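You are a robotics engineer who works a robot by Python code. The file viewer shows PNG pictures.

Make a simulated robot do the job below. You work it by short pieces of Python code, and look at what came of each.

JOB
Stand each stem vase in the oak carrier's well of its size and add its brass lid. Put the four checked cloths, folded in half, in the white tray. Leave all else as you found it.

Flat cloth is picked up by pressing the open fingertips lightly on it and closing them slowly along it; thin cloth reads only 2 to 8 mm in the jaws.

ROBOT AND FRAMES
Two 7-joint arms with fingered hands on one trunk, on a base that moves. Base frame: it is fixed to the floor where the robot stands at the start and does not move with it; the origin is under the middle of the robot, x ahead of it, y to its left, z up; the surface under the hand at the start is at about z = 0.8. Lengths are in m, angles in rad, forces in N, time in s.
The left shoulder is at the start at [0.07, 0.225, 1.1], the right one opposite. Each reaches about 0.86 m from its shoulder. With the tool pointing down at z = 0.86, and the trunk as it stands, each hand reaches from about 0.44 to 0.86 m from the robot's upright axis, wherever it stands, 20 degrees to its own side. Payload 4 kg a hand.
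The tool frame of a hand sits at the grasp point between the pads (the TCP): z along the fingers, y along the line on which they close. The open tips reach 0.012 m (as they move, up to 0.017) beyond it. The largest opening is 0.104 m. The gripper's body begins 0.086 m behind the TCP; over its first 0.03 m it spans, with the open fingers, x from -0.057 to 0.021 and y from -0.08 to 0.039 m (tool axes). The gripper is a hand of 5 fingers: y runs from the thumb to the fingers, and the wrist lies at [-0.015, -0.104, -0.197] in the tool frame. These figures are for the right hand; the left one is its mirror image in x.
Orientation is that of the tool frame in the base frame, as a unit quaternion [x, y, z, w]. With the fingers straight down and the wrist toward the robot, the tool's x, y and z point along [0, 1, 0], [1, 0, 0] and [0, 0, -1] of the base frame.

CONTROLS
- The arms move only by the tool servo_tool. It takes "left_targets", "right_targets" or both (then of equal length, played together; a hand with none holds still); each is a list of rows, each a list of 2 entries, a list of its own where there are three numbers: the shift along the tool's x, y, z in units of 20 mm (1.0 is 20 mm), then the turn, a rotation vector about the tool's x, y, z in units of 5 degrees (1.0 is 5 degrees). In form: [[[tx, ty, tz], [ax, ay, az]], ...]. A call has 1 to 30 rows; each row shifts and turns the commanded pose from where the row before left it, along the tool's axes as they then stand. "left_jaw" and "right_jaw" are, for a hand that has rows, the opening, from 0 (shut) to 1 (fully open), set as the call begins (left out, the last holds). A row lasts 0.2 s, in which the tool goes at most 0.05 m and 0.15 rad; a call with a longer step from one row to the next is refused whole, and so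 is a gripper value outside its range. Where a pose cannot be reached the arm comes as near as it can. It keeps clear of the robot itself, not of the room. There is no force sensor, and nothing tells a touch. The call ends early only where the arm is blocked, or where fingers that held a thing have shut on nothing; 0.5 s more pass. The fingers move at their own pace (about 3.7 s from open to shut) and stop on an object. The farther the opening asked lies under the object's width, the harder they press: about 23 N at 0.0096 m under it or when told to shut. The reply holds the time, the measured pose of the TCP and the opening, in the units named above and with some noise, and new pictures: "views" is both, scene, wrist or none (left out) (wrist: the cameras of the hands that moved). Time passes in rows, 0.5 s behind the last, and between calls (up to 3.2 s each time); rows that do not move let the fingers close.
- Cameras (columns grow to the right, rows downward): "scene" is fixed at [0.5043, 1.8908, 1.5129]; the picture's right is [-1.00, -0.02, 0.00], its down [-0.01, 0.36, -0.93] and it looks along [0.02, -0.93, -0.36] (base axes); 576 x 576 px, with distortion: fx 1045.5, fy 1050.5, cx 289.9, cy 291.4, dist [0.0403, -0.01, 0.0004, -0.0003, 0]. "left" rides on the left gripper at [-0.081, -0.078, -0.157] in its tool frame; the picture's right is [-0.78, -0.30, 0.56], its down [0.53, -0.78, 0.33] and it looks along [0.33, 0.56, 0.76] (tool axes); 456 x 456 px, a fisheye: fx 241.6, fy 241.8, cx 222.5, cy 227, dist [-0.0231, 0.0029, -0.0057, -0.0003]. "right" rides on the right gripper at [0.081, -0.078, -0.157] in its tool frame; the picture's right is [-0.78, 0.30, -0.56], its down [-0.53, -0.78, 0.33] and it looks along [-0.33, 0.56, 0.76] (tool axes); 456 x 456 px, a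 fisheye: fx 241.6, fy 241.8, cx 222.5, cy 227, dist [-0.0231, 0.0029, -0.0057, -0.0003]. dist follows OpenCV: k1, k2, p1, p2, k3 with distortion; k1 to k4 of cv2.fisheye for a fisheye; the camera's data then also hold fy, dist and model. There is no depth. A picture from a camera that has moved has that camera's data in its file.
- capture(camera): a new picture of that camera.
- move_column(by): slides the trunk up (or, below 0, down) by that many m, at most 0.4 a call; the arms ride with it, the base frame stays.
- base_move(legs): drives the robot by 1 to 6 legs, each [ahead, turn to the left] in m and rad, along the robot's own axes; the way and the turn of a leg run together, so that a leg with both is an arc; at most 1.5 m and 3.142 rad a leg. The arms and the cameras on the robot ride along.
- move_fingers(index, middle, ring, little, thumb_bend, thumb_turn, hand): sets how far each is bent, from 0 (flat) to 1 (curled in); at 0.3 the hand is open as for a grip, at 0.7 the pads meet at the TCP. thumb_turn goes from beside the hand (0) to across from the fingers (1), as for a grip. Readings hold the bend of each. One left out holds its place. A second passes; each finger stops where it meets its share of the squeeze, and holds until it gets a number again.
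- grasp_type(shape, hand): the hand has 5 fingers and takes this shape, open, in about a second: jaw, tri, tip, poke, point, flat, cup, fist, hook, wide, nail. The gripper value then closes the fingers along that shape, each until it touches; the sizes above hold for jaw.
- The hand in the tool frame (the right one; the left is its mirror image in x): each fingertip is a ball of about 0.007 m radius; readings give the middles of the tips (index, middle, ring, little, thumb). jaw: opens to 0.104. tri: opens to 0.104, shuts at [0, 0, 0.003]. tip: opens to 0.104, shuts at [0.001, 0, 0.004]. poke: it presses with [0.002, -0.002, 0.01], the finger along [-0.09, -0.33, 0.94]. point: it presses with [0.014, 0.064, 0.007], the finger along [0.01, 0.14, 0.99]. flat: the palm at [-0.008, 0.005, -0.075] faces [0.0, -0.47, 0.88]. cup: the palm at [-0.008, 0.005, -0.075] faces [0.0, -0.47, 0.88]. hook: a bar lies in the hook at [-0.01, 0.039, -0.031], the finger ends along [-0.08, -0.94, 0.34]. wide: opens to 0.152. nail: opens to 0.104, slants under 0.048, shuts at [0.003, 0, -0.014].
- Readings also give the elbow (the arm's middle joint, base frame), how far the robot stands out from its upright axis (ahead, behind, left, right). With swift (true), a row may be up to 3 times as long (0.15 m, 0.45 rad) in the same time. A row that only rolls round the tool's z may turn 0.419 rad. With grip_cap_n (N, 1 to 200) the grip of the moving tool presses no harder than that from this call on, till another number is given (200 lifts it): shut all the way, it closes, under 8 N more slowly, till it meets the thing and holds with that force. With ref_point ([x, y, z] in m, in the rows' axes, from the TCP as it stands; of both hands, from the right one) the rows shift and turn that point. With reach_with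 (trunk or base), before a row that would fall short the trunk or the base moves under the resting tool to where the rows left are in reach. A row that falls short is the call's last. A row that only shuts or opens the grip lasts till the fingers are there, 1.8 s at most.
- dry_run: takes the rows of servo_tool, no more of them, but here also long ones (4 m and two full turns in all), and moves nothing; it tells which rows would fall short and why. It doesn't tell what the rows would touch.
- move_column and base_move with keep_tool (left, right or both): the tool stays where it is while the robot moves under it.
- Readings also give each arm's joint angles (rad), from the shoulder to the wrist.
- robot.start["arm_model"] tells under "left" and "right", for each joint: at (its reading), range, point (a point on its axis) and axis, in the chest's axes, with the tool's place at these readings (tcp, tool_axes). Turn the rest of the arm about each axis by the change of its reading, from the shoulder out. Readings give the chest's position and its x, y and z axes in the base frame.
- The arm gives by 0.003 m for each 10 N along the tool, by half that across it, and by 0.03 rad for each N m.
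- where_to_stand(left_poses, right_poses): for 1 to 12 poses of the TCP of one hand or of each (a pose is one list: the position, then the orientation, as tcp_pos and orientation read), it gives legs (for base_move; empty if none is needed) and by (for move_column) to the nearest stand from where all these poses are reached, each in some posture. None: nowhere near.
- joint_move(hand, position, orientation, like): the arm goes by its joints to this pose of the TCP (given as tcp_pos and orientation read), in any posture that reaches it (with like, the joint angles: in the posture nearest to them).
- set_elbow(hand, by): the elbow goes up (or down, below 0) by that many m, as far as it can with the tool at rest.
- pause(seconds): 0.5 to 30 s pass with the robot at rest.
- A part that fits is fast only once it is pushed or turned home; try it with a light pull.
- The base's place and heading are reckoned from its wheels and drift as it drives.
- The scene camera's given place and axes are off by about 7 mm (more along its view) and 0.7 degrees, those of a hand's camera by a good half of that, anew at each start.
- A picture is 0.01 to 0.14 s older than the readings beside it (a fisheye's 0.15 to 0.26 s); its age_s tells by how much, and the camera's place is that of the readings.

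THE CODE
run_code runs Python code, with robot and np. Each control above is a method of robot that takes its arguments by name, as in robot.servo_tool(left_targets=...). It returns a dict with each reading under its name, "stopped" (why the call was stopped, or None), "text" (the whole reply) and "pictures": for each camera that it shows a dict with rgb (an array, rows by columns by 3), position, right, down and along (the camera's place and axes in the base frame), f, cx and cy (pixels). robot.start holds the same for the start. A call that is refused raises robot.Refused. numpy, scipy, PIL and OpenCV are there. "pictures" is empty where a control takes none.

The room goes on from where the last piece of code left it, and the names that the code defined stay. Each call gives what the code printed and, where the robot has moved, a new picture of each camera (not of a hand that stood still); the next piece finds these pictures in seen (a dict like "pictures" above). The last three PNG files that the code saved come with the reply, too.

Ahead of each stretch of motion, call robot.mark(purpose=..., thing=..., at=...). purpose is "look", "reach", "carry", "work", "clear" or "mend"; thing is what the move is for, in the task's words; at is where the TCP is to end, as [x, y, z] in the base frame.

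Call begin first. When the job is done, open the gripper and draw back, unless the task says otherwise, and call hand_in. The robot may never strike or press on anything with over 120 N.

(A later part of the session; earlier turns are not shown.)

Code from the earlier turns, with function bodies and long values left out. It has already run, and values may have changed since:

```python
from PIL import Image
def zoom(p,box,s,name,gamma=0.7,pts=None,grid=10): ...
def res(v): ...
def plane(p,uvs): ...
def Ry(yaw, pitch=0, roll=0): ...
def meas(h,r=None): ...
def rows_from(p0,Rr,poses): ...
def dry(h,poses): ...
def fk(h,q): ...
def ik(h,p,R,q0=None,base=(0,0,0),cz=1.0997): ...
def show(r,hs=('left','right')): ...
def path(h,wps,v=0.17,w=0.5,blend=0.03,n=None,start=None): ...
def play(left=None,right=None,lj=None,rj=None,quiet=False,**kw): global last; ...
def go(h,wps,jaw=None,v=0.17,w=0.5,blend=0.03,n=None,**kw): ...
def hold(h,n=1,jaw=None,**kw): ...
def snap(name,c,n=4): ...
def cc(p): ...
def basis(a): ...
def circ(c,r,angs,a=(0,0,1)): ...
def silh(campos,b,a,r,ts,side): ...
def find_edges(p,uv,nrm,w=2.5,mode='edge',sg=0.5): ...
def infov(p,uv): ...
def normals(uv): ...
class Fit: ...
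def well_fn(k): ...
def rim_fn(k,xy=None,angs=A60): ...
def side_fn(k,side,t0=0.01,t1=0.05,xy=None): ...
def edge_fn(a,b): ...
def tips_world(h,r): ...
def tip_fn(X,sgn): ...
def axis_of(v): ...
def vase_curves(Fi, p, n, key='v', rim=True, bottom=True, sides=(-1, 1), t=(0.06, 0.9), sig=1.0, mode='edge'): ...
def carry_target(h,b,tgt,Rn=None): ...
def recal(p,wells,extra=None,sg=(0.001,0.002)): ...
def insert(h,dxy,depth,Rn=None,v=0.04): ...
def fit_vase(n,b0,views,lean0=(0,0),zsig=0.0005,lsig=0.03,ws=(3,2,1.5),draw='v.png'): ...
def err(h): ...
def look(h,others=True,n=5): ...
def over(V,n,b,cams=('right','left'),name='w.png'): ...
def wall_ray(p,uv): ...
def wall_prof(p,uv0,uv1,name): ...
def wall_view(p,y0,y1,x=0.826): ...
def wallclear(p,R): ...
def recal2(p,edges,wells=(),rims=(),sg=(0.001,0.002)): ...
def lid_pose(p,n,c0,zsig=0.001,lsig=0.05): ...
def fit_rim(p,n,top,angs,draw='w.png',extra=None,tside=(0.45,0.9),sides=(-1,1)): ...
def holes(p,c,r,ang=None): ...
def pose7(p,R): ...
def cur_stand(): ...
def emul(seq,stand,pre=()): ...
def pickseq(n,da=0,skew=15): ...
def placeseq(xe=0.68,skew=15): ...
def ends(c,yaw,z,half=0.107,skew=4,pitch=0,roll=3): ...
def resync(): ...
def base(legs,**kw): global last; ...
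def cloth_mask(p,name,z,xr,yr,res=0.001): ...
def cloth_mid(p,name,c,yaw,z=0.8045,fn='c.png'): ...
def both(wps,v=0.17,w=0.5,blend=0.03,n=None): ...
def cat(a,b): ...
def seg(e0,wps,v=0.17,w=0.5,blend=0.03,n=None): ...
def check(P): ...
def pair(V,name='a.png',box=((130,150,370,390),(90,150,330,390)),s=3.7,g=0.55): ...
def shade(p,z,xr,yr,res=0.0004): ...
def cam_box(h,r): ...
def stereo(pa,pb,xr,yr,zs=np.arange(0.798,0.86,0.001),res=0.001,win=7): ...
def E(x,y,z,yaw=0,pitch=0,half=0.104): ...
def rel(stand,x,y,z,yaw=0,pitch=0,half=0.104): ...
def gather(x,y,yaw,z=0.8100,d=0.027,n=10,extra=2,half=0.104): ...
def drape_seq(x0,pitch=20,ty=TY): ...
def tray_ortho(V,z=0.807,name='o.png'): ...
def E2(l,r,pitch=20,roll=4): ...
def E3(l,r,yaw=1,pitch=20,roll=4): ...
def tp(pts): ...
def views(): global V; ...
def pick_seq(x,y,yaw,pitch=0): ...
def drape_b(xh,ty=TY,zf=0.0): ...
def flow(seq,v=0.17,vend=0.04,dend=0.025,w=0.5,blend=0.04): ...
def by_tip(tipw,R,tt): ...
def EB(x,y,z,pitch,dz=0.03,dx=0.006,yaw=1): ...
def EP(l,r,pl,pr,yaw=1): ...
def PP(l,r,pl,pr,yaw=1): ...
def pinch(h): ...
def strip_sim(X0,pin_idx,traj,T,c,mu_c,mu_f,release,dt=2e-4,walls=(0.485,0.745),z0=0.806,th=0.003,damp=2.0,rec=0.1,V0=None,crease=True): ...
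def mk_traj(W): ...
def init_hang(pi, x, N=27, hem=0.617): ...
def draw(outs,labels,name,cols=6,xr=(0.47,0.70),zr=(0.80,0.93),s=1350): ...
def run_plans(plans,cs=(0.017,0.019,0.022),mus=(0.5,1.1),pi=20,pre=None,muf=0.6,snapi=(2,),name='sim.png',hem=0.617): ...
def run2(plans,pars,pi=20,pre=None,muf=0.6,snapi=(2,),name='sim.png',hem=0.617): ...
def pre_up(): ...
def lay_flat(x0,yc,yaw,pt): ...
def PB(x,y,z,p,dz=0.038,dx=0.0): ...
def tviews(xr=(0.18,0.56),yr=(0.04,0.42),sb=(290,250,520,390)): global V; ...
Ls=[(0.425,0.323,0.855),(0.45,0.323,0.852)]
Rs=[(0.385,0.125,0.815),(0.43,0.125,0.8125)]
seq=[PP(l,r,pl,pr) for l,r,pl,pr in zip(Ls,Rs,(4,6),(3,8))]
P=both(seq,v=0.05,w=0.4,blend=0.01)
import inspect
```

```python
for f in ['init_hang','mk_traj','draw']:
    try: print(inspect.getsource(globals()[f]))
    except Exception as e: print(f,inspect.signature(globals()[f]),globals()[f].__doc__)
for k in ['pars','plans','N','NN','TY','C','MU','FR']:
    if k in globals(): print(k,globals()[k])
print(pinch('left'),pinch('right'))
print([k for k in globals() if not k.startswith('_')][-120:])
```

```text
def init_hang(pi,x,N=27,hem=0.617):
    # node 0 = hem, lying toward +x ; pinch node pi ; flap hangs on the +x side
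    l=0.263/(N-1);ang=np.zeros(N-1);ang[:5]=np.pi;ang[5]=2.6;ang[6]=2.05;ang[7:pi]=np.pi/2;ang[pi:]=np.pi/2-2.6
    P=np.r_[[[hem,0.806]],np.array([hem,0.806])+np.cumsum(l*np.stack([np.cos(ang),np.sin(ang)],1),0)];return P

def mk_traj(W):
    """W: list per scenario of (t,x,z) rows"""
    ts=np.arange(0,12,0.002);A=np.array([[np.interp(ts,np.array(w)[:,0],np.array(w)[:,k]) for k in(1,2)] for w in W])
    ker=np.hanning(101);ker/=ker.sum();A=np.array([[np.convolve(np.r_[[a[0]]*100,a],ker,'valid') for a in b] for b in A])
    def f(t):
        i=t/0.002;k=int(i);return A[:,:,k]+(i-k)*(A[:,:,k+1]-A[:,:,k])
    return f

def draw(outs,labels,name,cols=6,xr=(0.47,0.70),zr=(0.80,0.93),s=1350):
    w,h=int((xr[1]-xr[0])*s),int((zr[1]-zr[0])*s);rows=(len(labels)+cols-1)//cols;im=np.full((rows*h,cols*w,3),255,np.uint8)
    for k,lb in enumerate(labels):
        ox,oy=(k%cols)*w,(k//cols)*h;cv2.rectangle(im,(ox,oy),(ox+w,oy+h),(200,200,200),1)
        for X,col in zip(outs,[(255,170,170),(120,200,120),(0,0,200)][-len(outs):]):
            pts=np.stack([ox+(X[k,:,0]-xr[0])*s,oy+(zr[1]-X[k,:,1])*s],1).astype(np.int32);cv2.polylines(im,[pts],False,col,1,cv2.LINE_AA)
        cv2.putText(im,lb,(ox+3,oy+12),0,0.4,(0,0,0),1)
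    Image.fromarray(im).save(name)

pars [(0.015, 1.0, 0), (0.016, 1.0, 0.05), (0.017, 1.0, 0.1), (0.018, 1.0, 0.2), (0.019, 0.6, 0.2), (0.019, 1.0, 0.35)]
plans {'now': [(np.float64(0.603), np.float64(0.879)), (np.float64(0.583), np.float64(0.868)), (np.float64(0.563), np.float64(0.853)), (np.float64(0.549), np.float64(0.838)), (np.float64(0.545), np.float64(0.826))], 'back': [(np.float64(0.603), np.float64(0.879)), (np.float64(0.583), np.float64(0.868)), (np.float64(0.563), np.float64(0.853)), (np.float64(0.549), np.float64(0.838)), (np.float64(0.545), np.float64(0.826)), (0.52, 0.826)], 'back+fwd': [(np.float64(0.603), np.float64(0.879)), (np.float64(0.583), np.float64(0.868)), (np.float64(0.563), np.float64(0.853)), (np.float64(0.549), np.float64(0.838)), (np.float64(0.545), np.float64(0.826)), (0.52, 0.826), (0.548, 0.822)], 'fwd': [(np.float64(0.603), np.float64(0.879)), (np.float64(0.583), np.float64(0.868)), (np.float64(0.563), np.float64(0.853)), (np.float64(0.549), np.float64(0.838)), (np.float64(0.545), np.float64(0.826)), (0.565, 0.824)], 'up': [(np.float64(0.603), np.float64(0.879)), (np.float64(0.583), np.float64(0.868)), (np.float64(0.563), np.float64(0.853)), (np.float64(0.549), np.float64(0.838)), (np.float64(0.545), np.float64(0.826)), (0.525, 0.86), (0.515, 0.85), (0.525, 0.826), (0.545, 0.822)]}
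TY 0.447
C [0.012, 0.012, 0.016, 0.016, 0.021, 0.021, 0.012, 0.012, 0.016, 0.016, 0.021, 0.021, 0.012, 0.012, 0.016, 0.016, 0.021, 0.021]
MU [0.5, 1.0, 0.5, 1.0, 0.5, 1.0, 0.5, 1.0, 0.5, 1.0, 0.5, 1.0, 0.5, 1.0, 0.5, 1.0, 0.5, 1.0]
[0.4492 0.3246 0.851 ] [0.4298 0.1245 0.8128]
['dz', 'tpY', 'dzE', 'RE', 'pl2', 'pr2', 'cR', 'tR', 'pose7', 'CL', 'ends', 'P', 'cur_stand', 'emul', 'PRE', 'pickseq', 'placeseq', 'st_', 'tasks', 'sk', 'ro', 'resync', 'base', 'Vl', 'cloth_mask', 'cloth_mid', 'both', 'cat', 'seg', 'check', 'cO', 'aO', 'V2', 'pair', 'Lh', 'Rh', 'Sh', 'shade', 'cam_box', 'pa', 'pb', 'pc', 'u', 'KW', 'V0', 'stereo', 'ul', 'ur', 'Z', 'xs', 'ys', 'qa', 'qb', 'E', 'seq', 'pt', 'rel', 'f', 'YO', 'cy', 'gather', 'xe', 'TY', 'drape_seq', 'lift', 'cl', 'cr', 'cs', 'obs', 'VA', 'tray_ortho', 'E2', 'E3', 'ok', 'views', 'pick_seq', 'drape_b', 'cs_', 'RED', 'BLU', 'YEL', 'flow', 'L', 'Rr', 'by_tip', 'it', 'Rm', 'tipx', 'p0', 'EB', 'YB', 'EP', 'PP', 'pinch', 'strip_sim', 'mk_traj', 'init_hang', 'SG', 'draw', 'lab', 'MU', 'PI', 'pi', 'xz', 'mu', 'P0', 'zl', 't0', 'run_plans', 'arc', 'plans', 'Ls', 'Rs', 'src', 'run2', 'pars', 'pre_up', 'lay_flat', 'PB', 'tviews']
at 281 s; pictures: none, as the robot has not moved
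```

```python
def init_lay(pi,hem=0.49,N=27):
    l=0.263/(N-1);ang=np.zeros(N-1);ang[6]=0.4;ang[7]=0.8;ang[8]=1.1;ang[9:pi]=1.3;ang[pi:]=-1.2
    return np.r_[[[hem,0.806]],np.array([hem,0.806])+np.cumsum(l*np.stack([np.cos(ang),np.sin(ang)],1),0)]
def run3(plans,pars,pi=18,muf=0.7,name='sim.png',init=init_lay,xr=(0.52,0.78)):
    W=[];lab=[];C=[];MU=[];X0=[];REL=[];FR=[];TS=[]
    for nm,pl in plans.items():
        for c,mu,fr in pars:
            P0=init(pi);p=P0[pi];w=[(0,*p),(0.3,*p)];ts=[]
            for q in pl:
                q=(0.49+q[0],0.806+q[1]);w.append((w[-1][0]+np.hypot(q[0]-w[-1][1],q[1]-w[-1][2])/0.07+1e-3,*q));ts.append(w[-1][0])
            REL.append(w[-1][0]+0.5);TS.append([ts[0]+0.1,REL[-1]-0.1]);w.append((11,*w[-1][1:]))
            W.append(w);lab.append('%s c%.0f mu%.1f fr%.2f'%(nm,c*1000,mu,fr));C.append(c);MU.append(mu);X0.append(P0);FR.append(fr)
    o=strip_sim(np.array(X0),np.full(len(W),pi),mk_traj(W),max(REL)+0.9,np.array(C),np.array(MU),muf,np.array(REL),walls=(0.2,1.0),rec=0.05,fr=np.array(FR))
    TS=np.array(TS);outs=[np.array([o[int(TS[k,j]/0.05),k] for k in range(len(W))]) for j in range(TS.shape[1])]+[o[-1]]
    draw(outs,lab,name,cols=len(pars),xr=xr,s=1800)
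    for k in range(len(W)): print(lab[k],'hem %.3f s3 %.3f z %.3f far %.3f'%(o[-1][k,0,0]-0.49,o[-1][k,13,0]-0.49,o[-1][k,13,1]-0.806,o[-1][k,-1,0]-0.49))
    return o
plans={'arc':[(0.14,0.09),(0.165,0.05),(0.178,0.018)],
'drop':[(0.14,0.09),(0.148,0.075)],
'ski':[(0.145,0.09),(0.125,0.04),(0.125,0.025),(0.178,0.02)],
'ski2':[(0.145,0.09),(0.115,0.03),(0.105,0.016),(0.18,0.016)],
'vert':[(0.145,0.09),(0.145,0.04),(0.175,0.02)],
}
import time;t0=time.time()
o=run3(plans,[(0.013,1.0,0),(0.016,1.0,0.05),(0.018,1.0,0.2),(0.021,0.6,0.1)]);print(time.time()-t0)
```

```text
arc c13 mu1.0 fr0.00 hem 0.007 s3 0.138 z 0.001 far 0.149
arc c16 mu1.0 fr0.05 hem 0.006 s3 0.137 z 0.001 far 0.147
arc c18 mu1.0 fr0.20 hem 0.006 s3 0.138 z 0.001 far 0.144
arc c21 mu0.6 fr0.10 hem 0.006 s3 0.137 z 0.001 far 0.145
drop c13 mu1.0 fr0.00 hem 0.006 s3 0.136 z 0.006 far 0.149
drop c16 mu1.0 fr0.05 hem 0.007 s3 0.138 z 0.001 far 0.148
drop c18 mu1.0 fr0.20 hem 0.006 s3 0.137 z 0.001 far 0.145
drop c21 mu0.6 fr0.10 hem 0.006 s3 0.137 z 0.001 far 0.146
ski c13 mu1.0 fr0.00 hem 0.008 s3 0.139 z 0.003 far 0.159
ski c16 mu1.0 fr0.05 hem 0.008 s3 0.138 z 0.007 far 0.158
ski c18 mu1.0 fr0.20 hem 0.009 s3 0.141 z 0.001 far 0.151
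ski c21 mu0.6 fr0.10 hem 0.008 s3 0.140 z -0.000 far 0.155
ski2 c13 mu1.0 fr0.00 hem 0.009 s3 0.141 z 0.002 far 0.163
ski2 c16 mu1.0 fr0.05 hem 0.010 s3 0.141 z -0.000 far 0.209
ski2 c18 mu1.0 fr0.20 hem 0.008 s3 0.139 z -0.000 far 0.271
ski2 c21 mu0.6 fr0.10 hem 0.009 s3 0.140 z -0.000 far 0.159
vert c13 mu1.0 fr0.00 hem 0.010 s3 0.141 z 0.002 far 0.146
vert c16 mu1.0 fr0.05 hem 0.007 s3 0.136 z 0.012 far 0.156
vert c18 mu1.0 fr0.20 hem 0.009 s3 0.140 z 0.000 far 0.152
vert c21 mu0.6 fr0.10 hem 0.008 s3 0.140 z -0.000 far 0.155
6.220127820968628
at 281 s; pictures: sim.png
```

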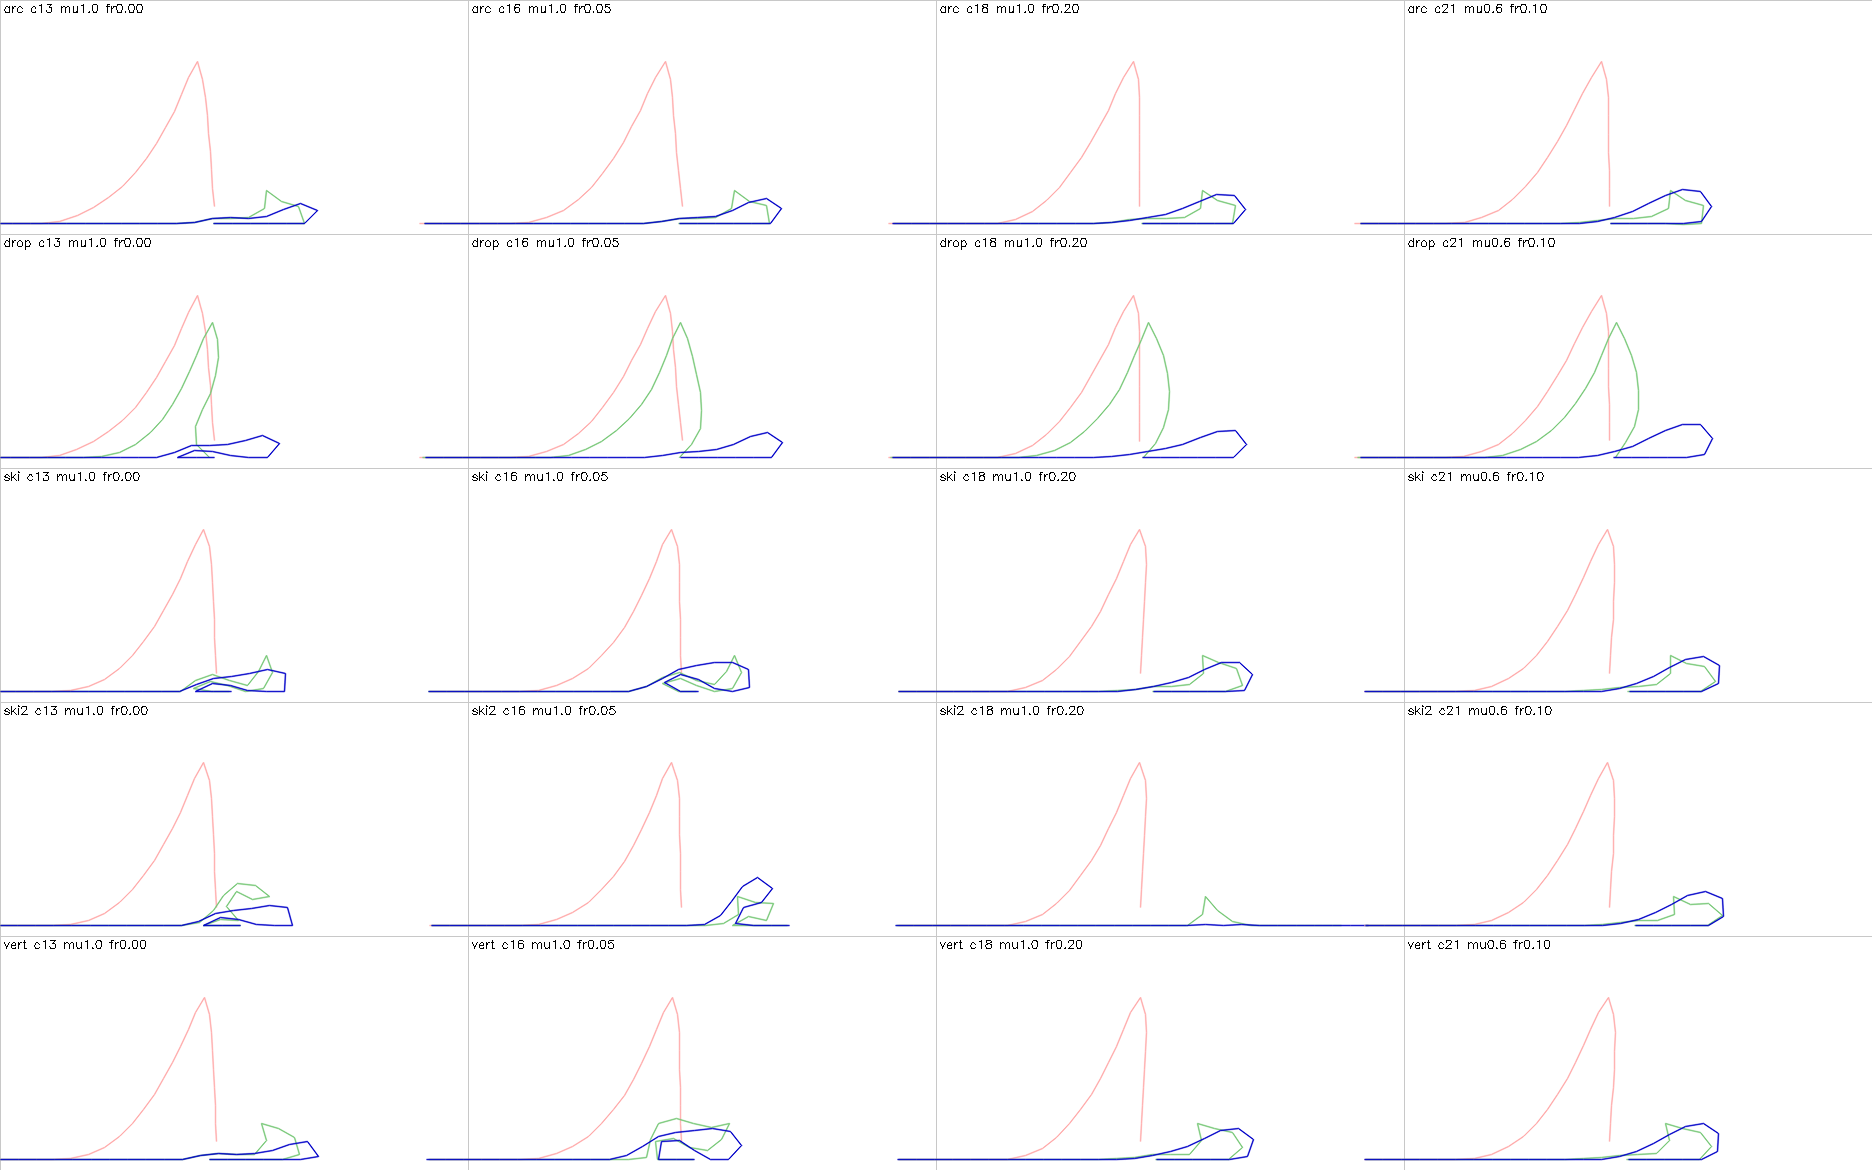

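```python
V=look('left',n=8)
Image.fromarray(np.hstack([zoom(V['left'],(365,130,456,230),10,None,0.45,grid=10),zoom(V['right'],(170,200,261,300),10,None,0.45,grid=10)])).save('now.png')
zoom(V['scene'],(310,280,410,365),14,'sc.png',0.45,grid=10);
```

```text
at 281 s; pictures: now.png, sc.png
```

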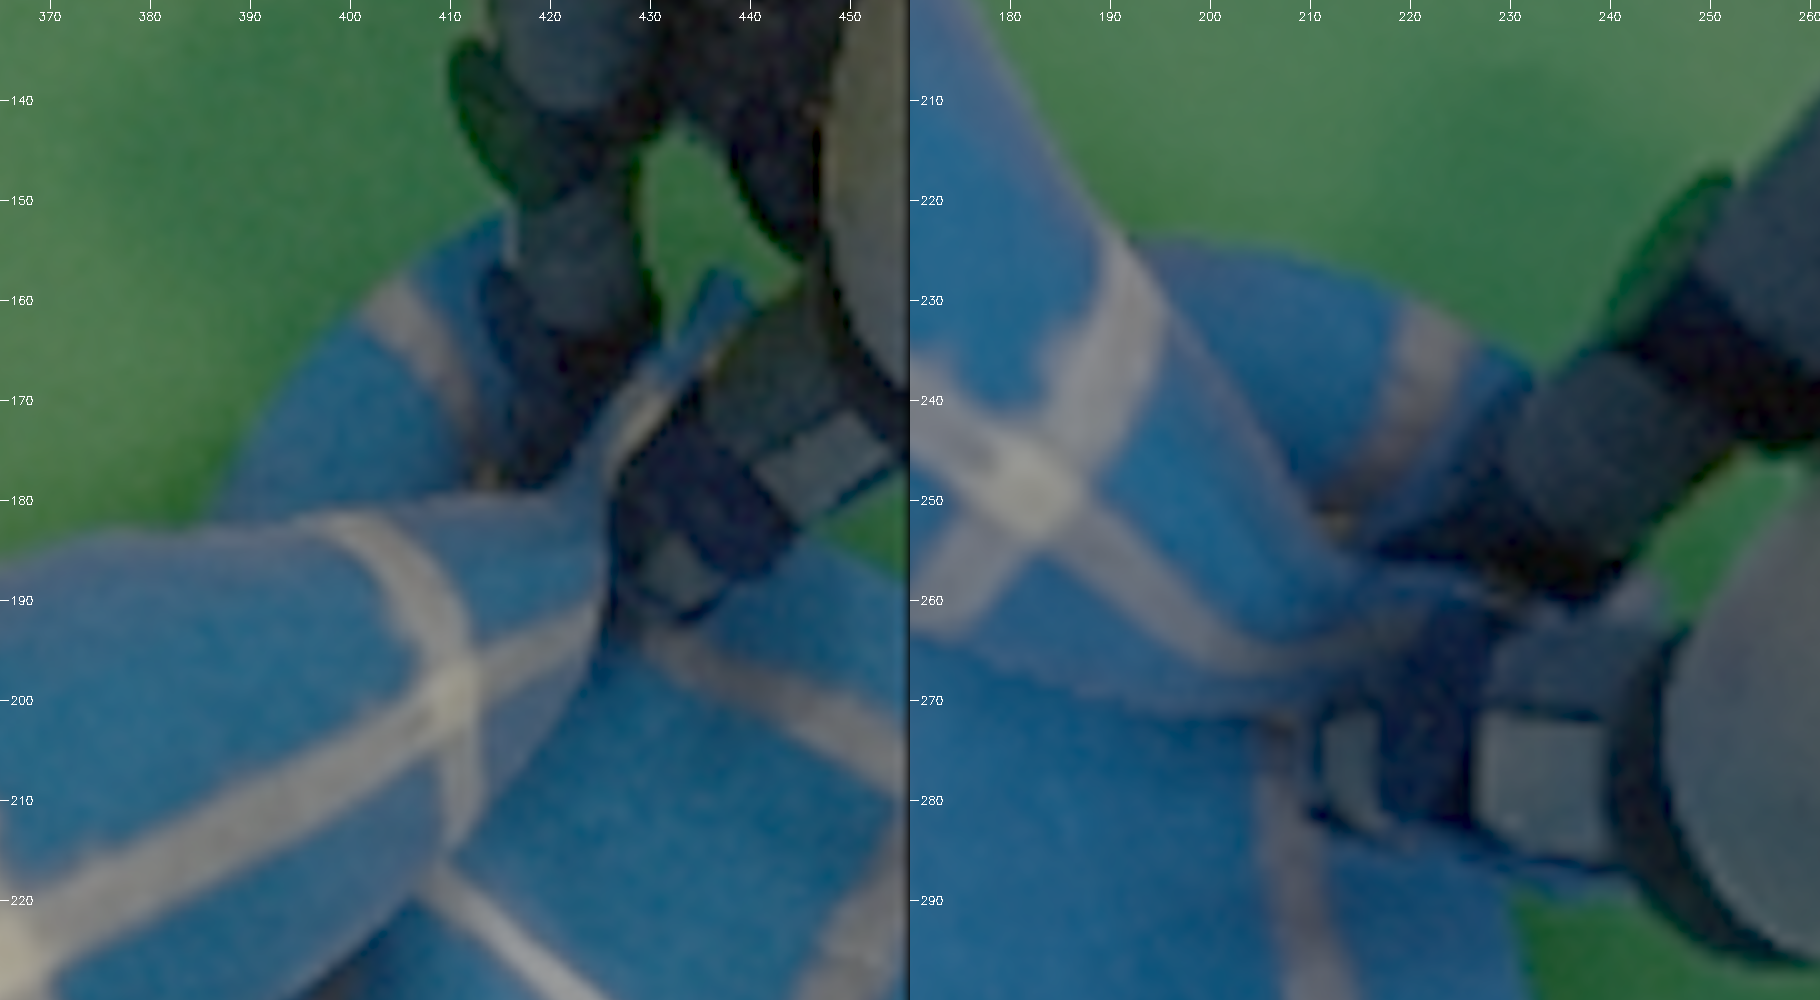

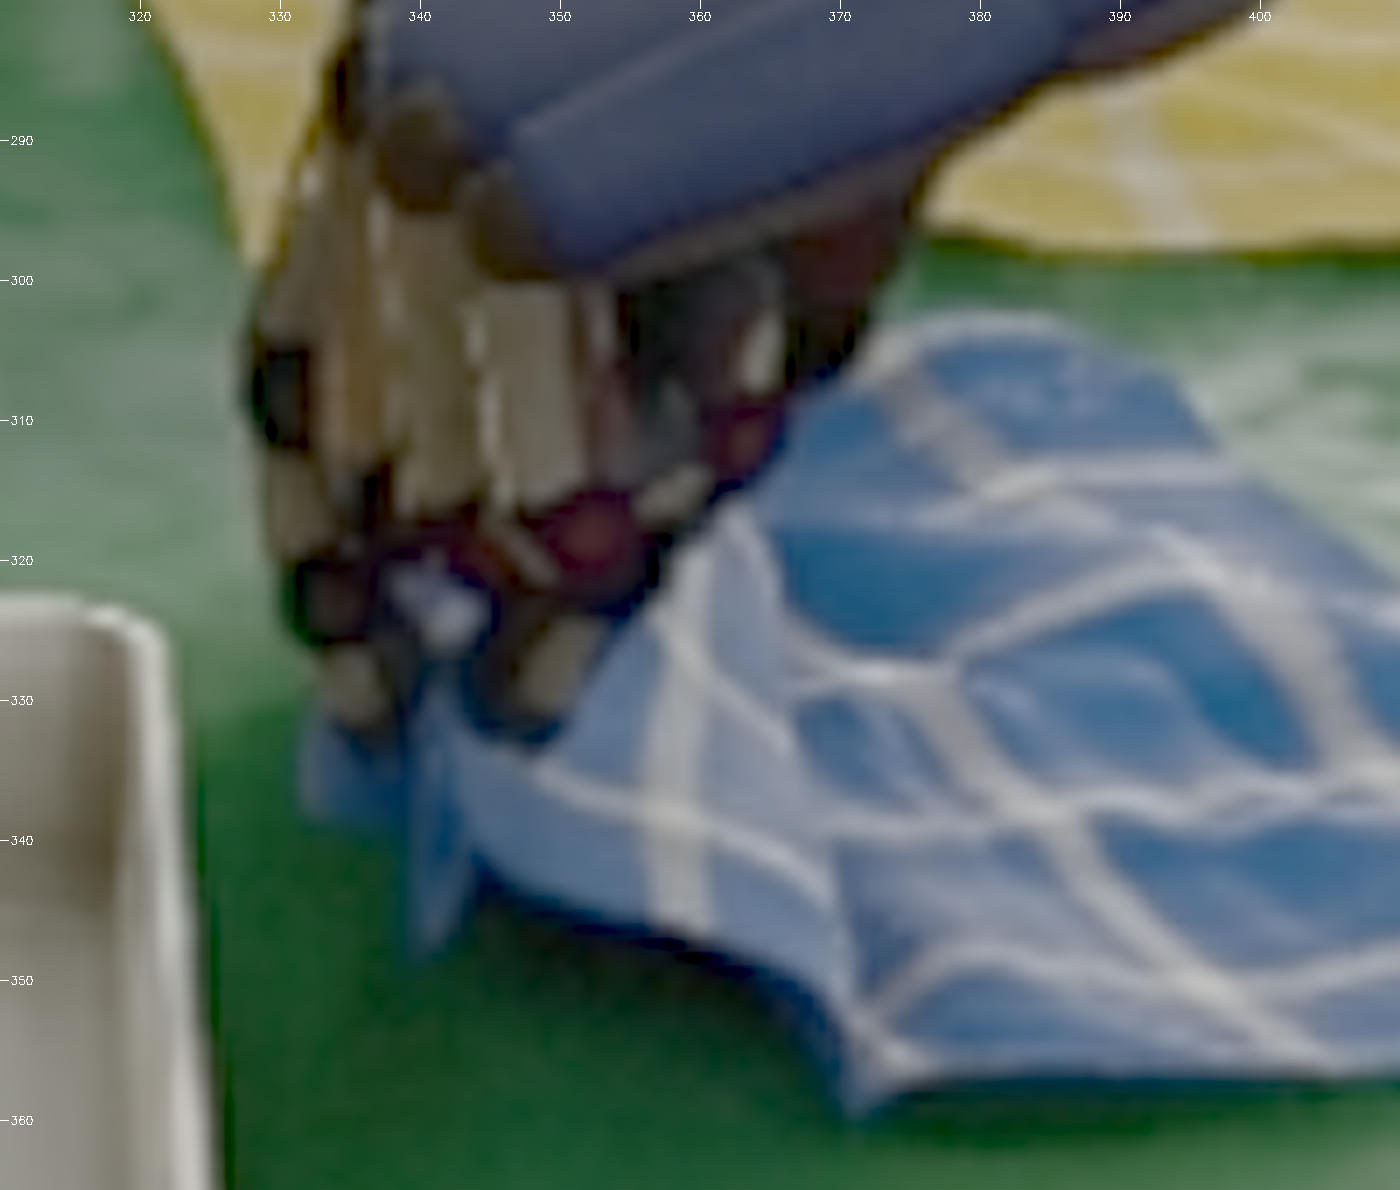

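```python
uB=np.array([np.cos(np.radians(24)),np.sin(np.radians(24)),0])
robot.mark(purpose='mend',thing='blue checked cloth',at=[0.525,0.172,0.822])
seq=[PP((0.450,0.328,0.853),(0.434,0.1265,0.824),6,8,3),
     PP((0.455,0.345,0.856),(0.485,0.152,0.830),5,6,13)]
P=flow(seq,v=0.06,vend=0.04,blend=0.01);print(len(P['left']))
if check(P): play(**P)
tviews((0.22,0.60),(0.04,0.42))
```

```text
7
t 282.5 stopped None chest [0.0544, 0.0227, 1.1027]
left tcp [0.4396 0.3468 0.855 ] err mm [-0.4  1.5 -1.4] rot err deg [-0.25  0.11 -0.23] gap 0.0127 bend [0.59, 1.0, 1.0, 1.0, 0.7, 1.0]
   tips [[-0.0036, 0.0213, 0.0039], [0.0083, -0.0029, -0.0591], [0.0247, -0.0049, -0.0664], [0.0379, -0.005, -0.0709], [-0.0035, 0.0076, 0.0]] elbow [0.123, 0.569, 1.146]
right tcp [0.4867 0.1516 0.8343] err mm [ 2.3  0.3 -0.2] rot err deg [-0.09 -0.18 -0.04] gap 0.0 bend [0.66, 1.0, 1.0, 1.0, 0.7, 1.0]
   tips [[0.0011, 0.0075, 0.0055], [-0.0088, -0.003, -0.0586], [-0.0254, -0.0039, -0.0661], [-0.0364, -0.0063, -0.0698], [-0.0006, -0.007, 0.0036]] elbow [0.533, -0.121, 1.171]
at 283 s; pictures: scene, right, left, o.png, sc.png, now.png
```

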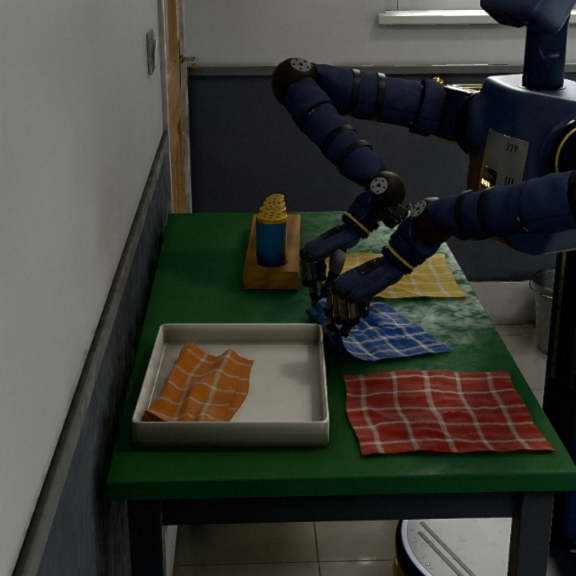

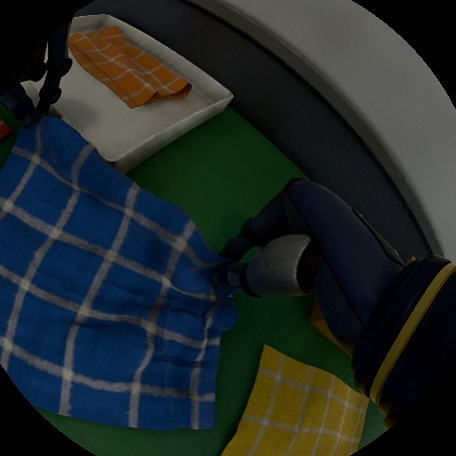

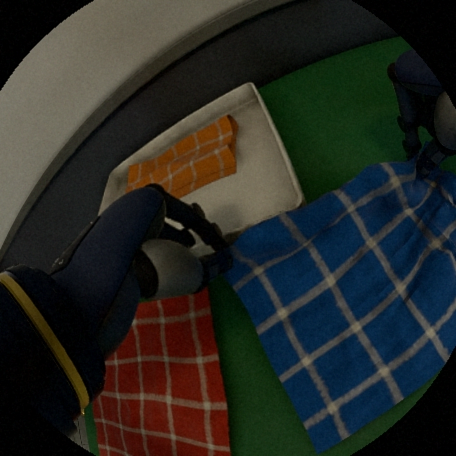

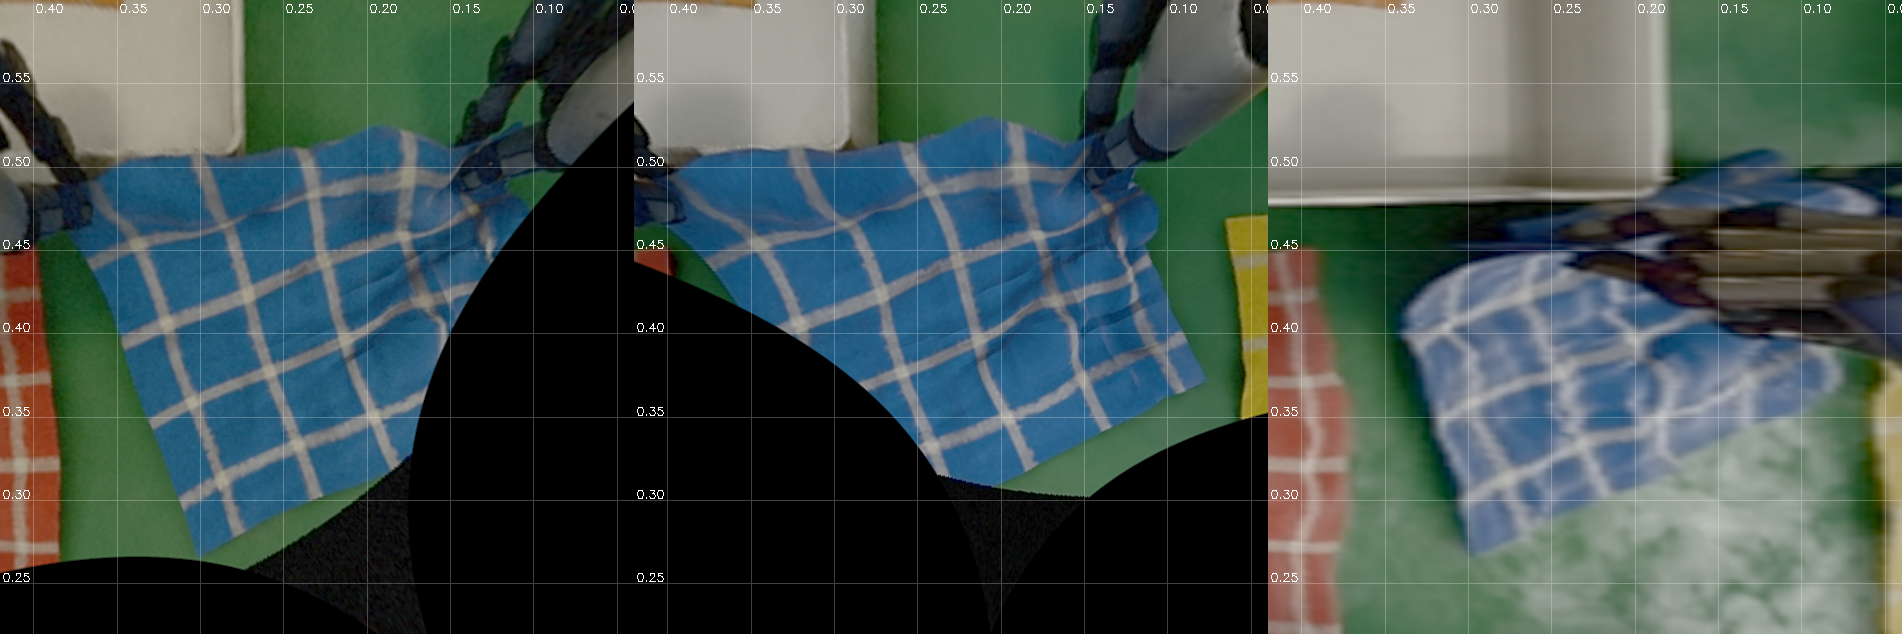

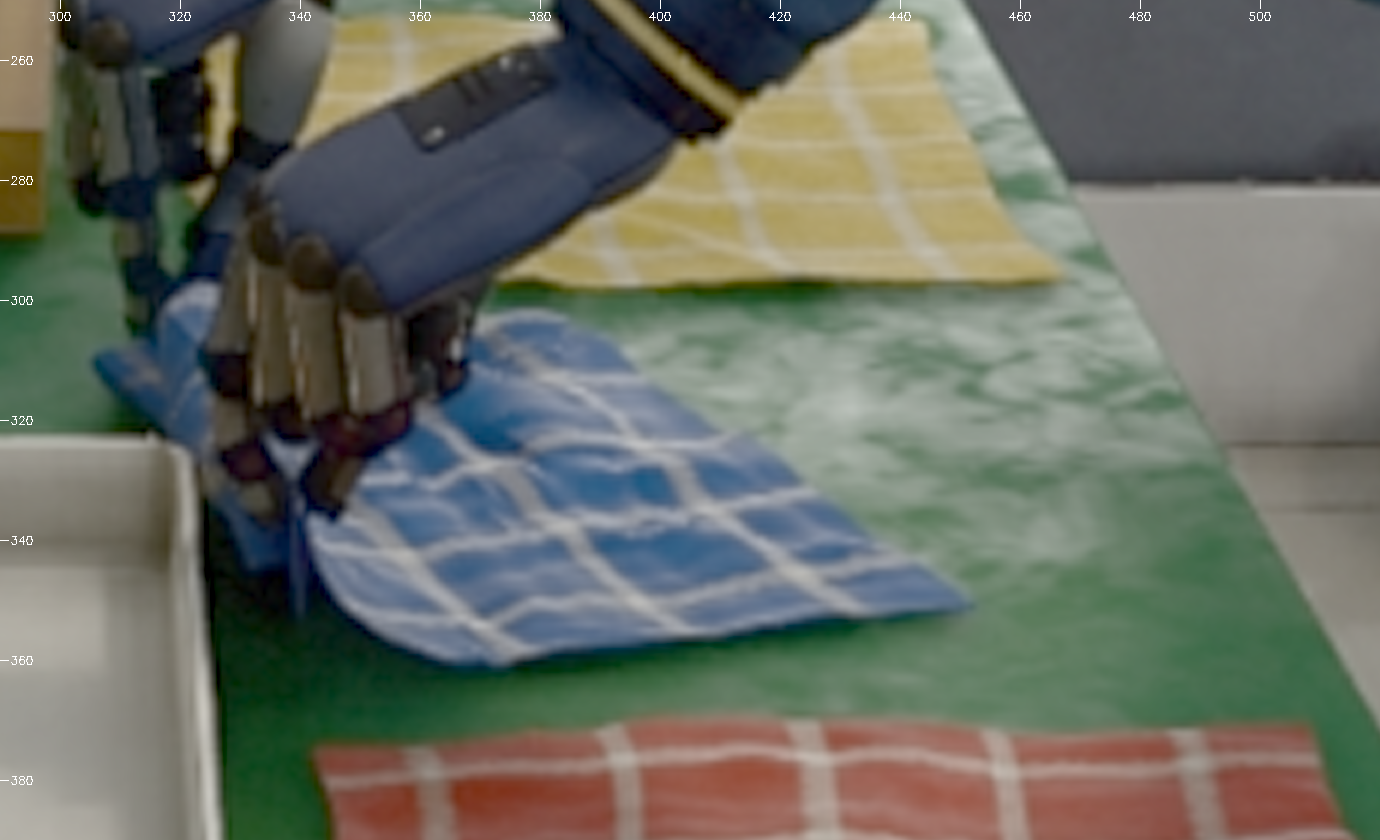

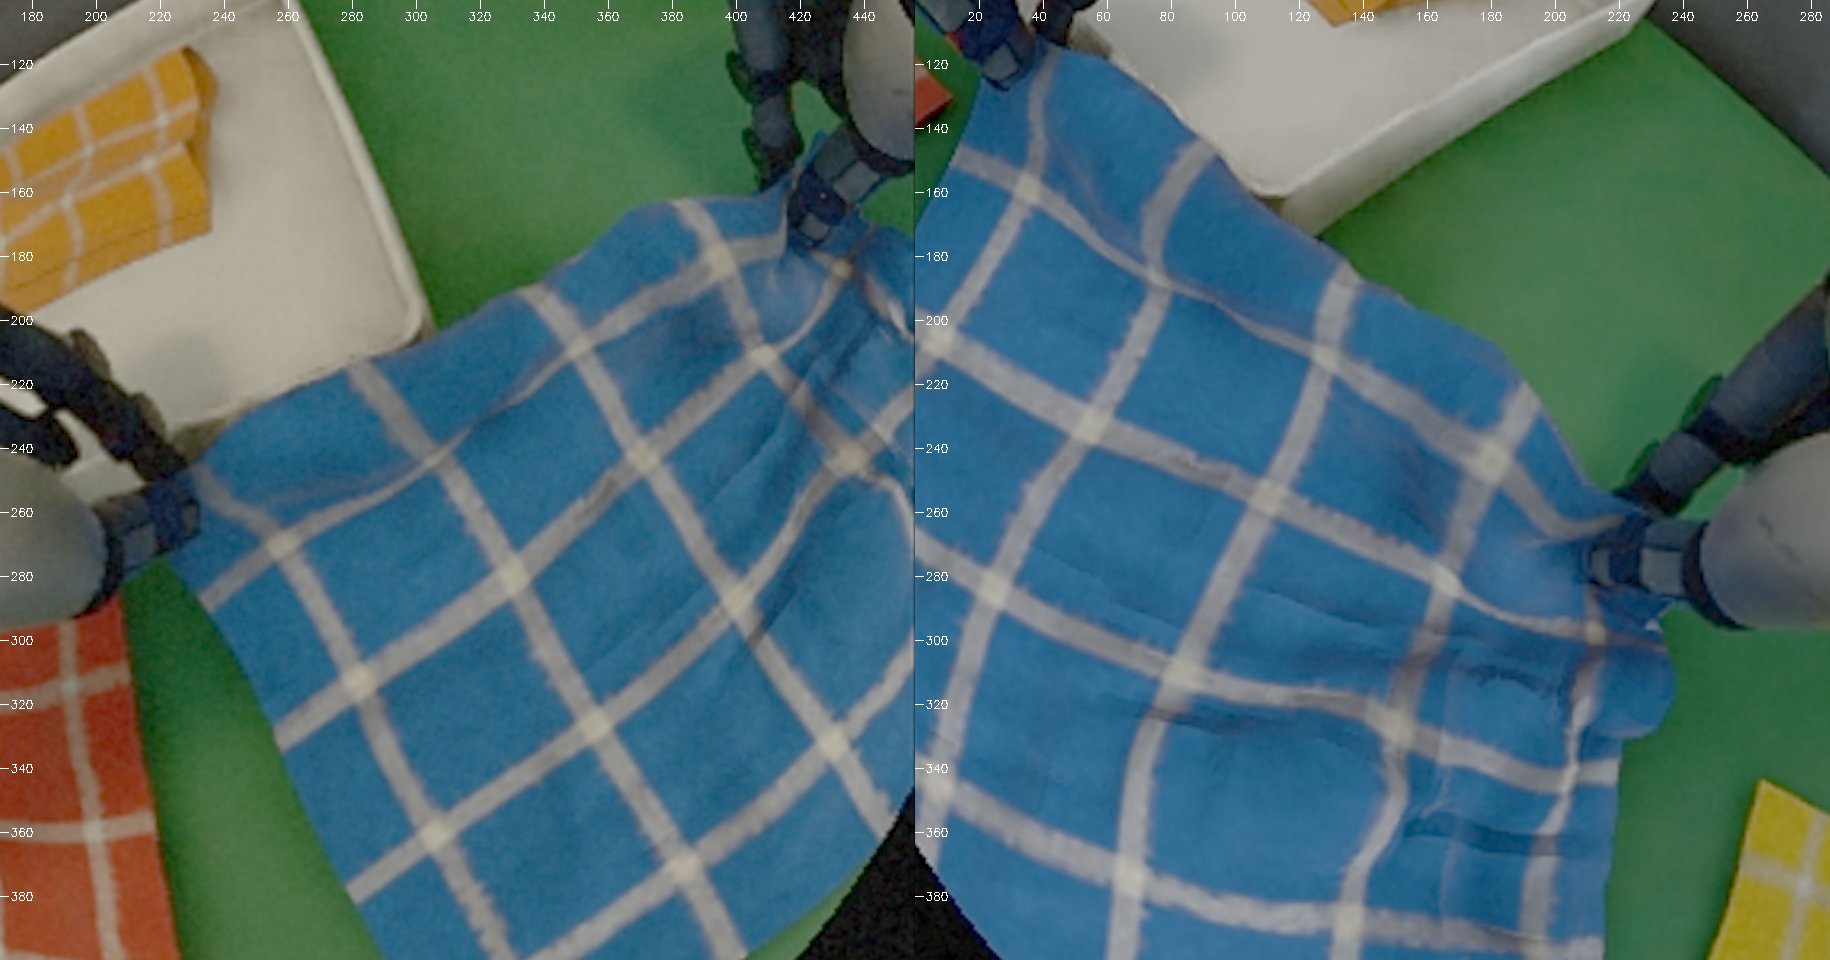

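```python
seq=[PP((0.457,0.355,0.856),(0.510,0.165,0.829),4,4,18),PP((0.458,0.362,0.855),(0.530,0.175,0.824),3,3,22)]
P=flow(seq,v=0.06,vend=0.04,blend=0.01);print(len(P['left']))
if check(P): play(**P)
print(pinch('left'),pinch('right'))
tviews((0.22,0.60),(0.04,0.42))
```

```text
5
t 284.0 stopped None chest [0.0545, 0.0226, 1.1031]
left tcp [0.4427 0.3615 0.8553] err mm [-0.5  1.5 -0.6] rot err deg [ 0.21 -0.06  0.07] gap 0.0127 bend [0.59, 1.0, 1.0, 1.0, 0.7, 1.0]
   tips [[-0.0036, 0.0213, 0.0039], [0.0083, -0.0029, -0.0591], [0.0247, -0.0049, -0.0664], [0.0379, -0.005, -0.0709], [-0.0035, 0.0076, 0.0]] elbow [0.133, 0.566, 1.147]
right tcp [0.5316 0.1742 0.8276] err mm [ 1.8 -0.1 -0.9] rot err deg [-0.04 -0.02  0.1 ] gap 0.0 bend [0.66, 1.0, 1.0, 1.0, 0.7, 1.0]
   tips [[0.0011, 0.0075, 0.0055], [-0.0088, -0.003, -0.0586], [-0.0254, -0.0039, -0.0661], [-0.0364, -0.0063, -0.0698], [0.0, -0.006, 0.004]] elbow [0.533, -0.145, 1.175]
[0.4575 0.3635 0.8544] [0.5322 0.1754 0.8229]
at 284 s; pictures: scene, right, left, o.png, sc.png, now.png
```

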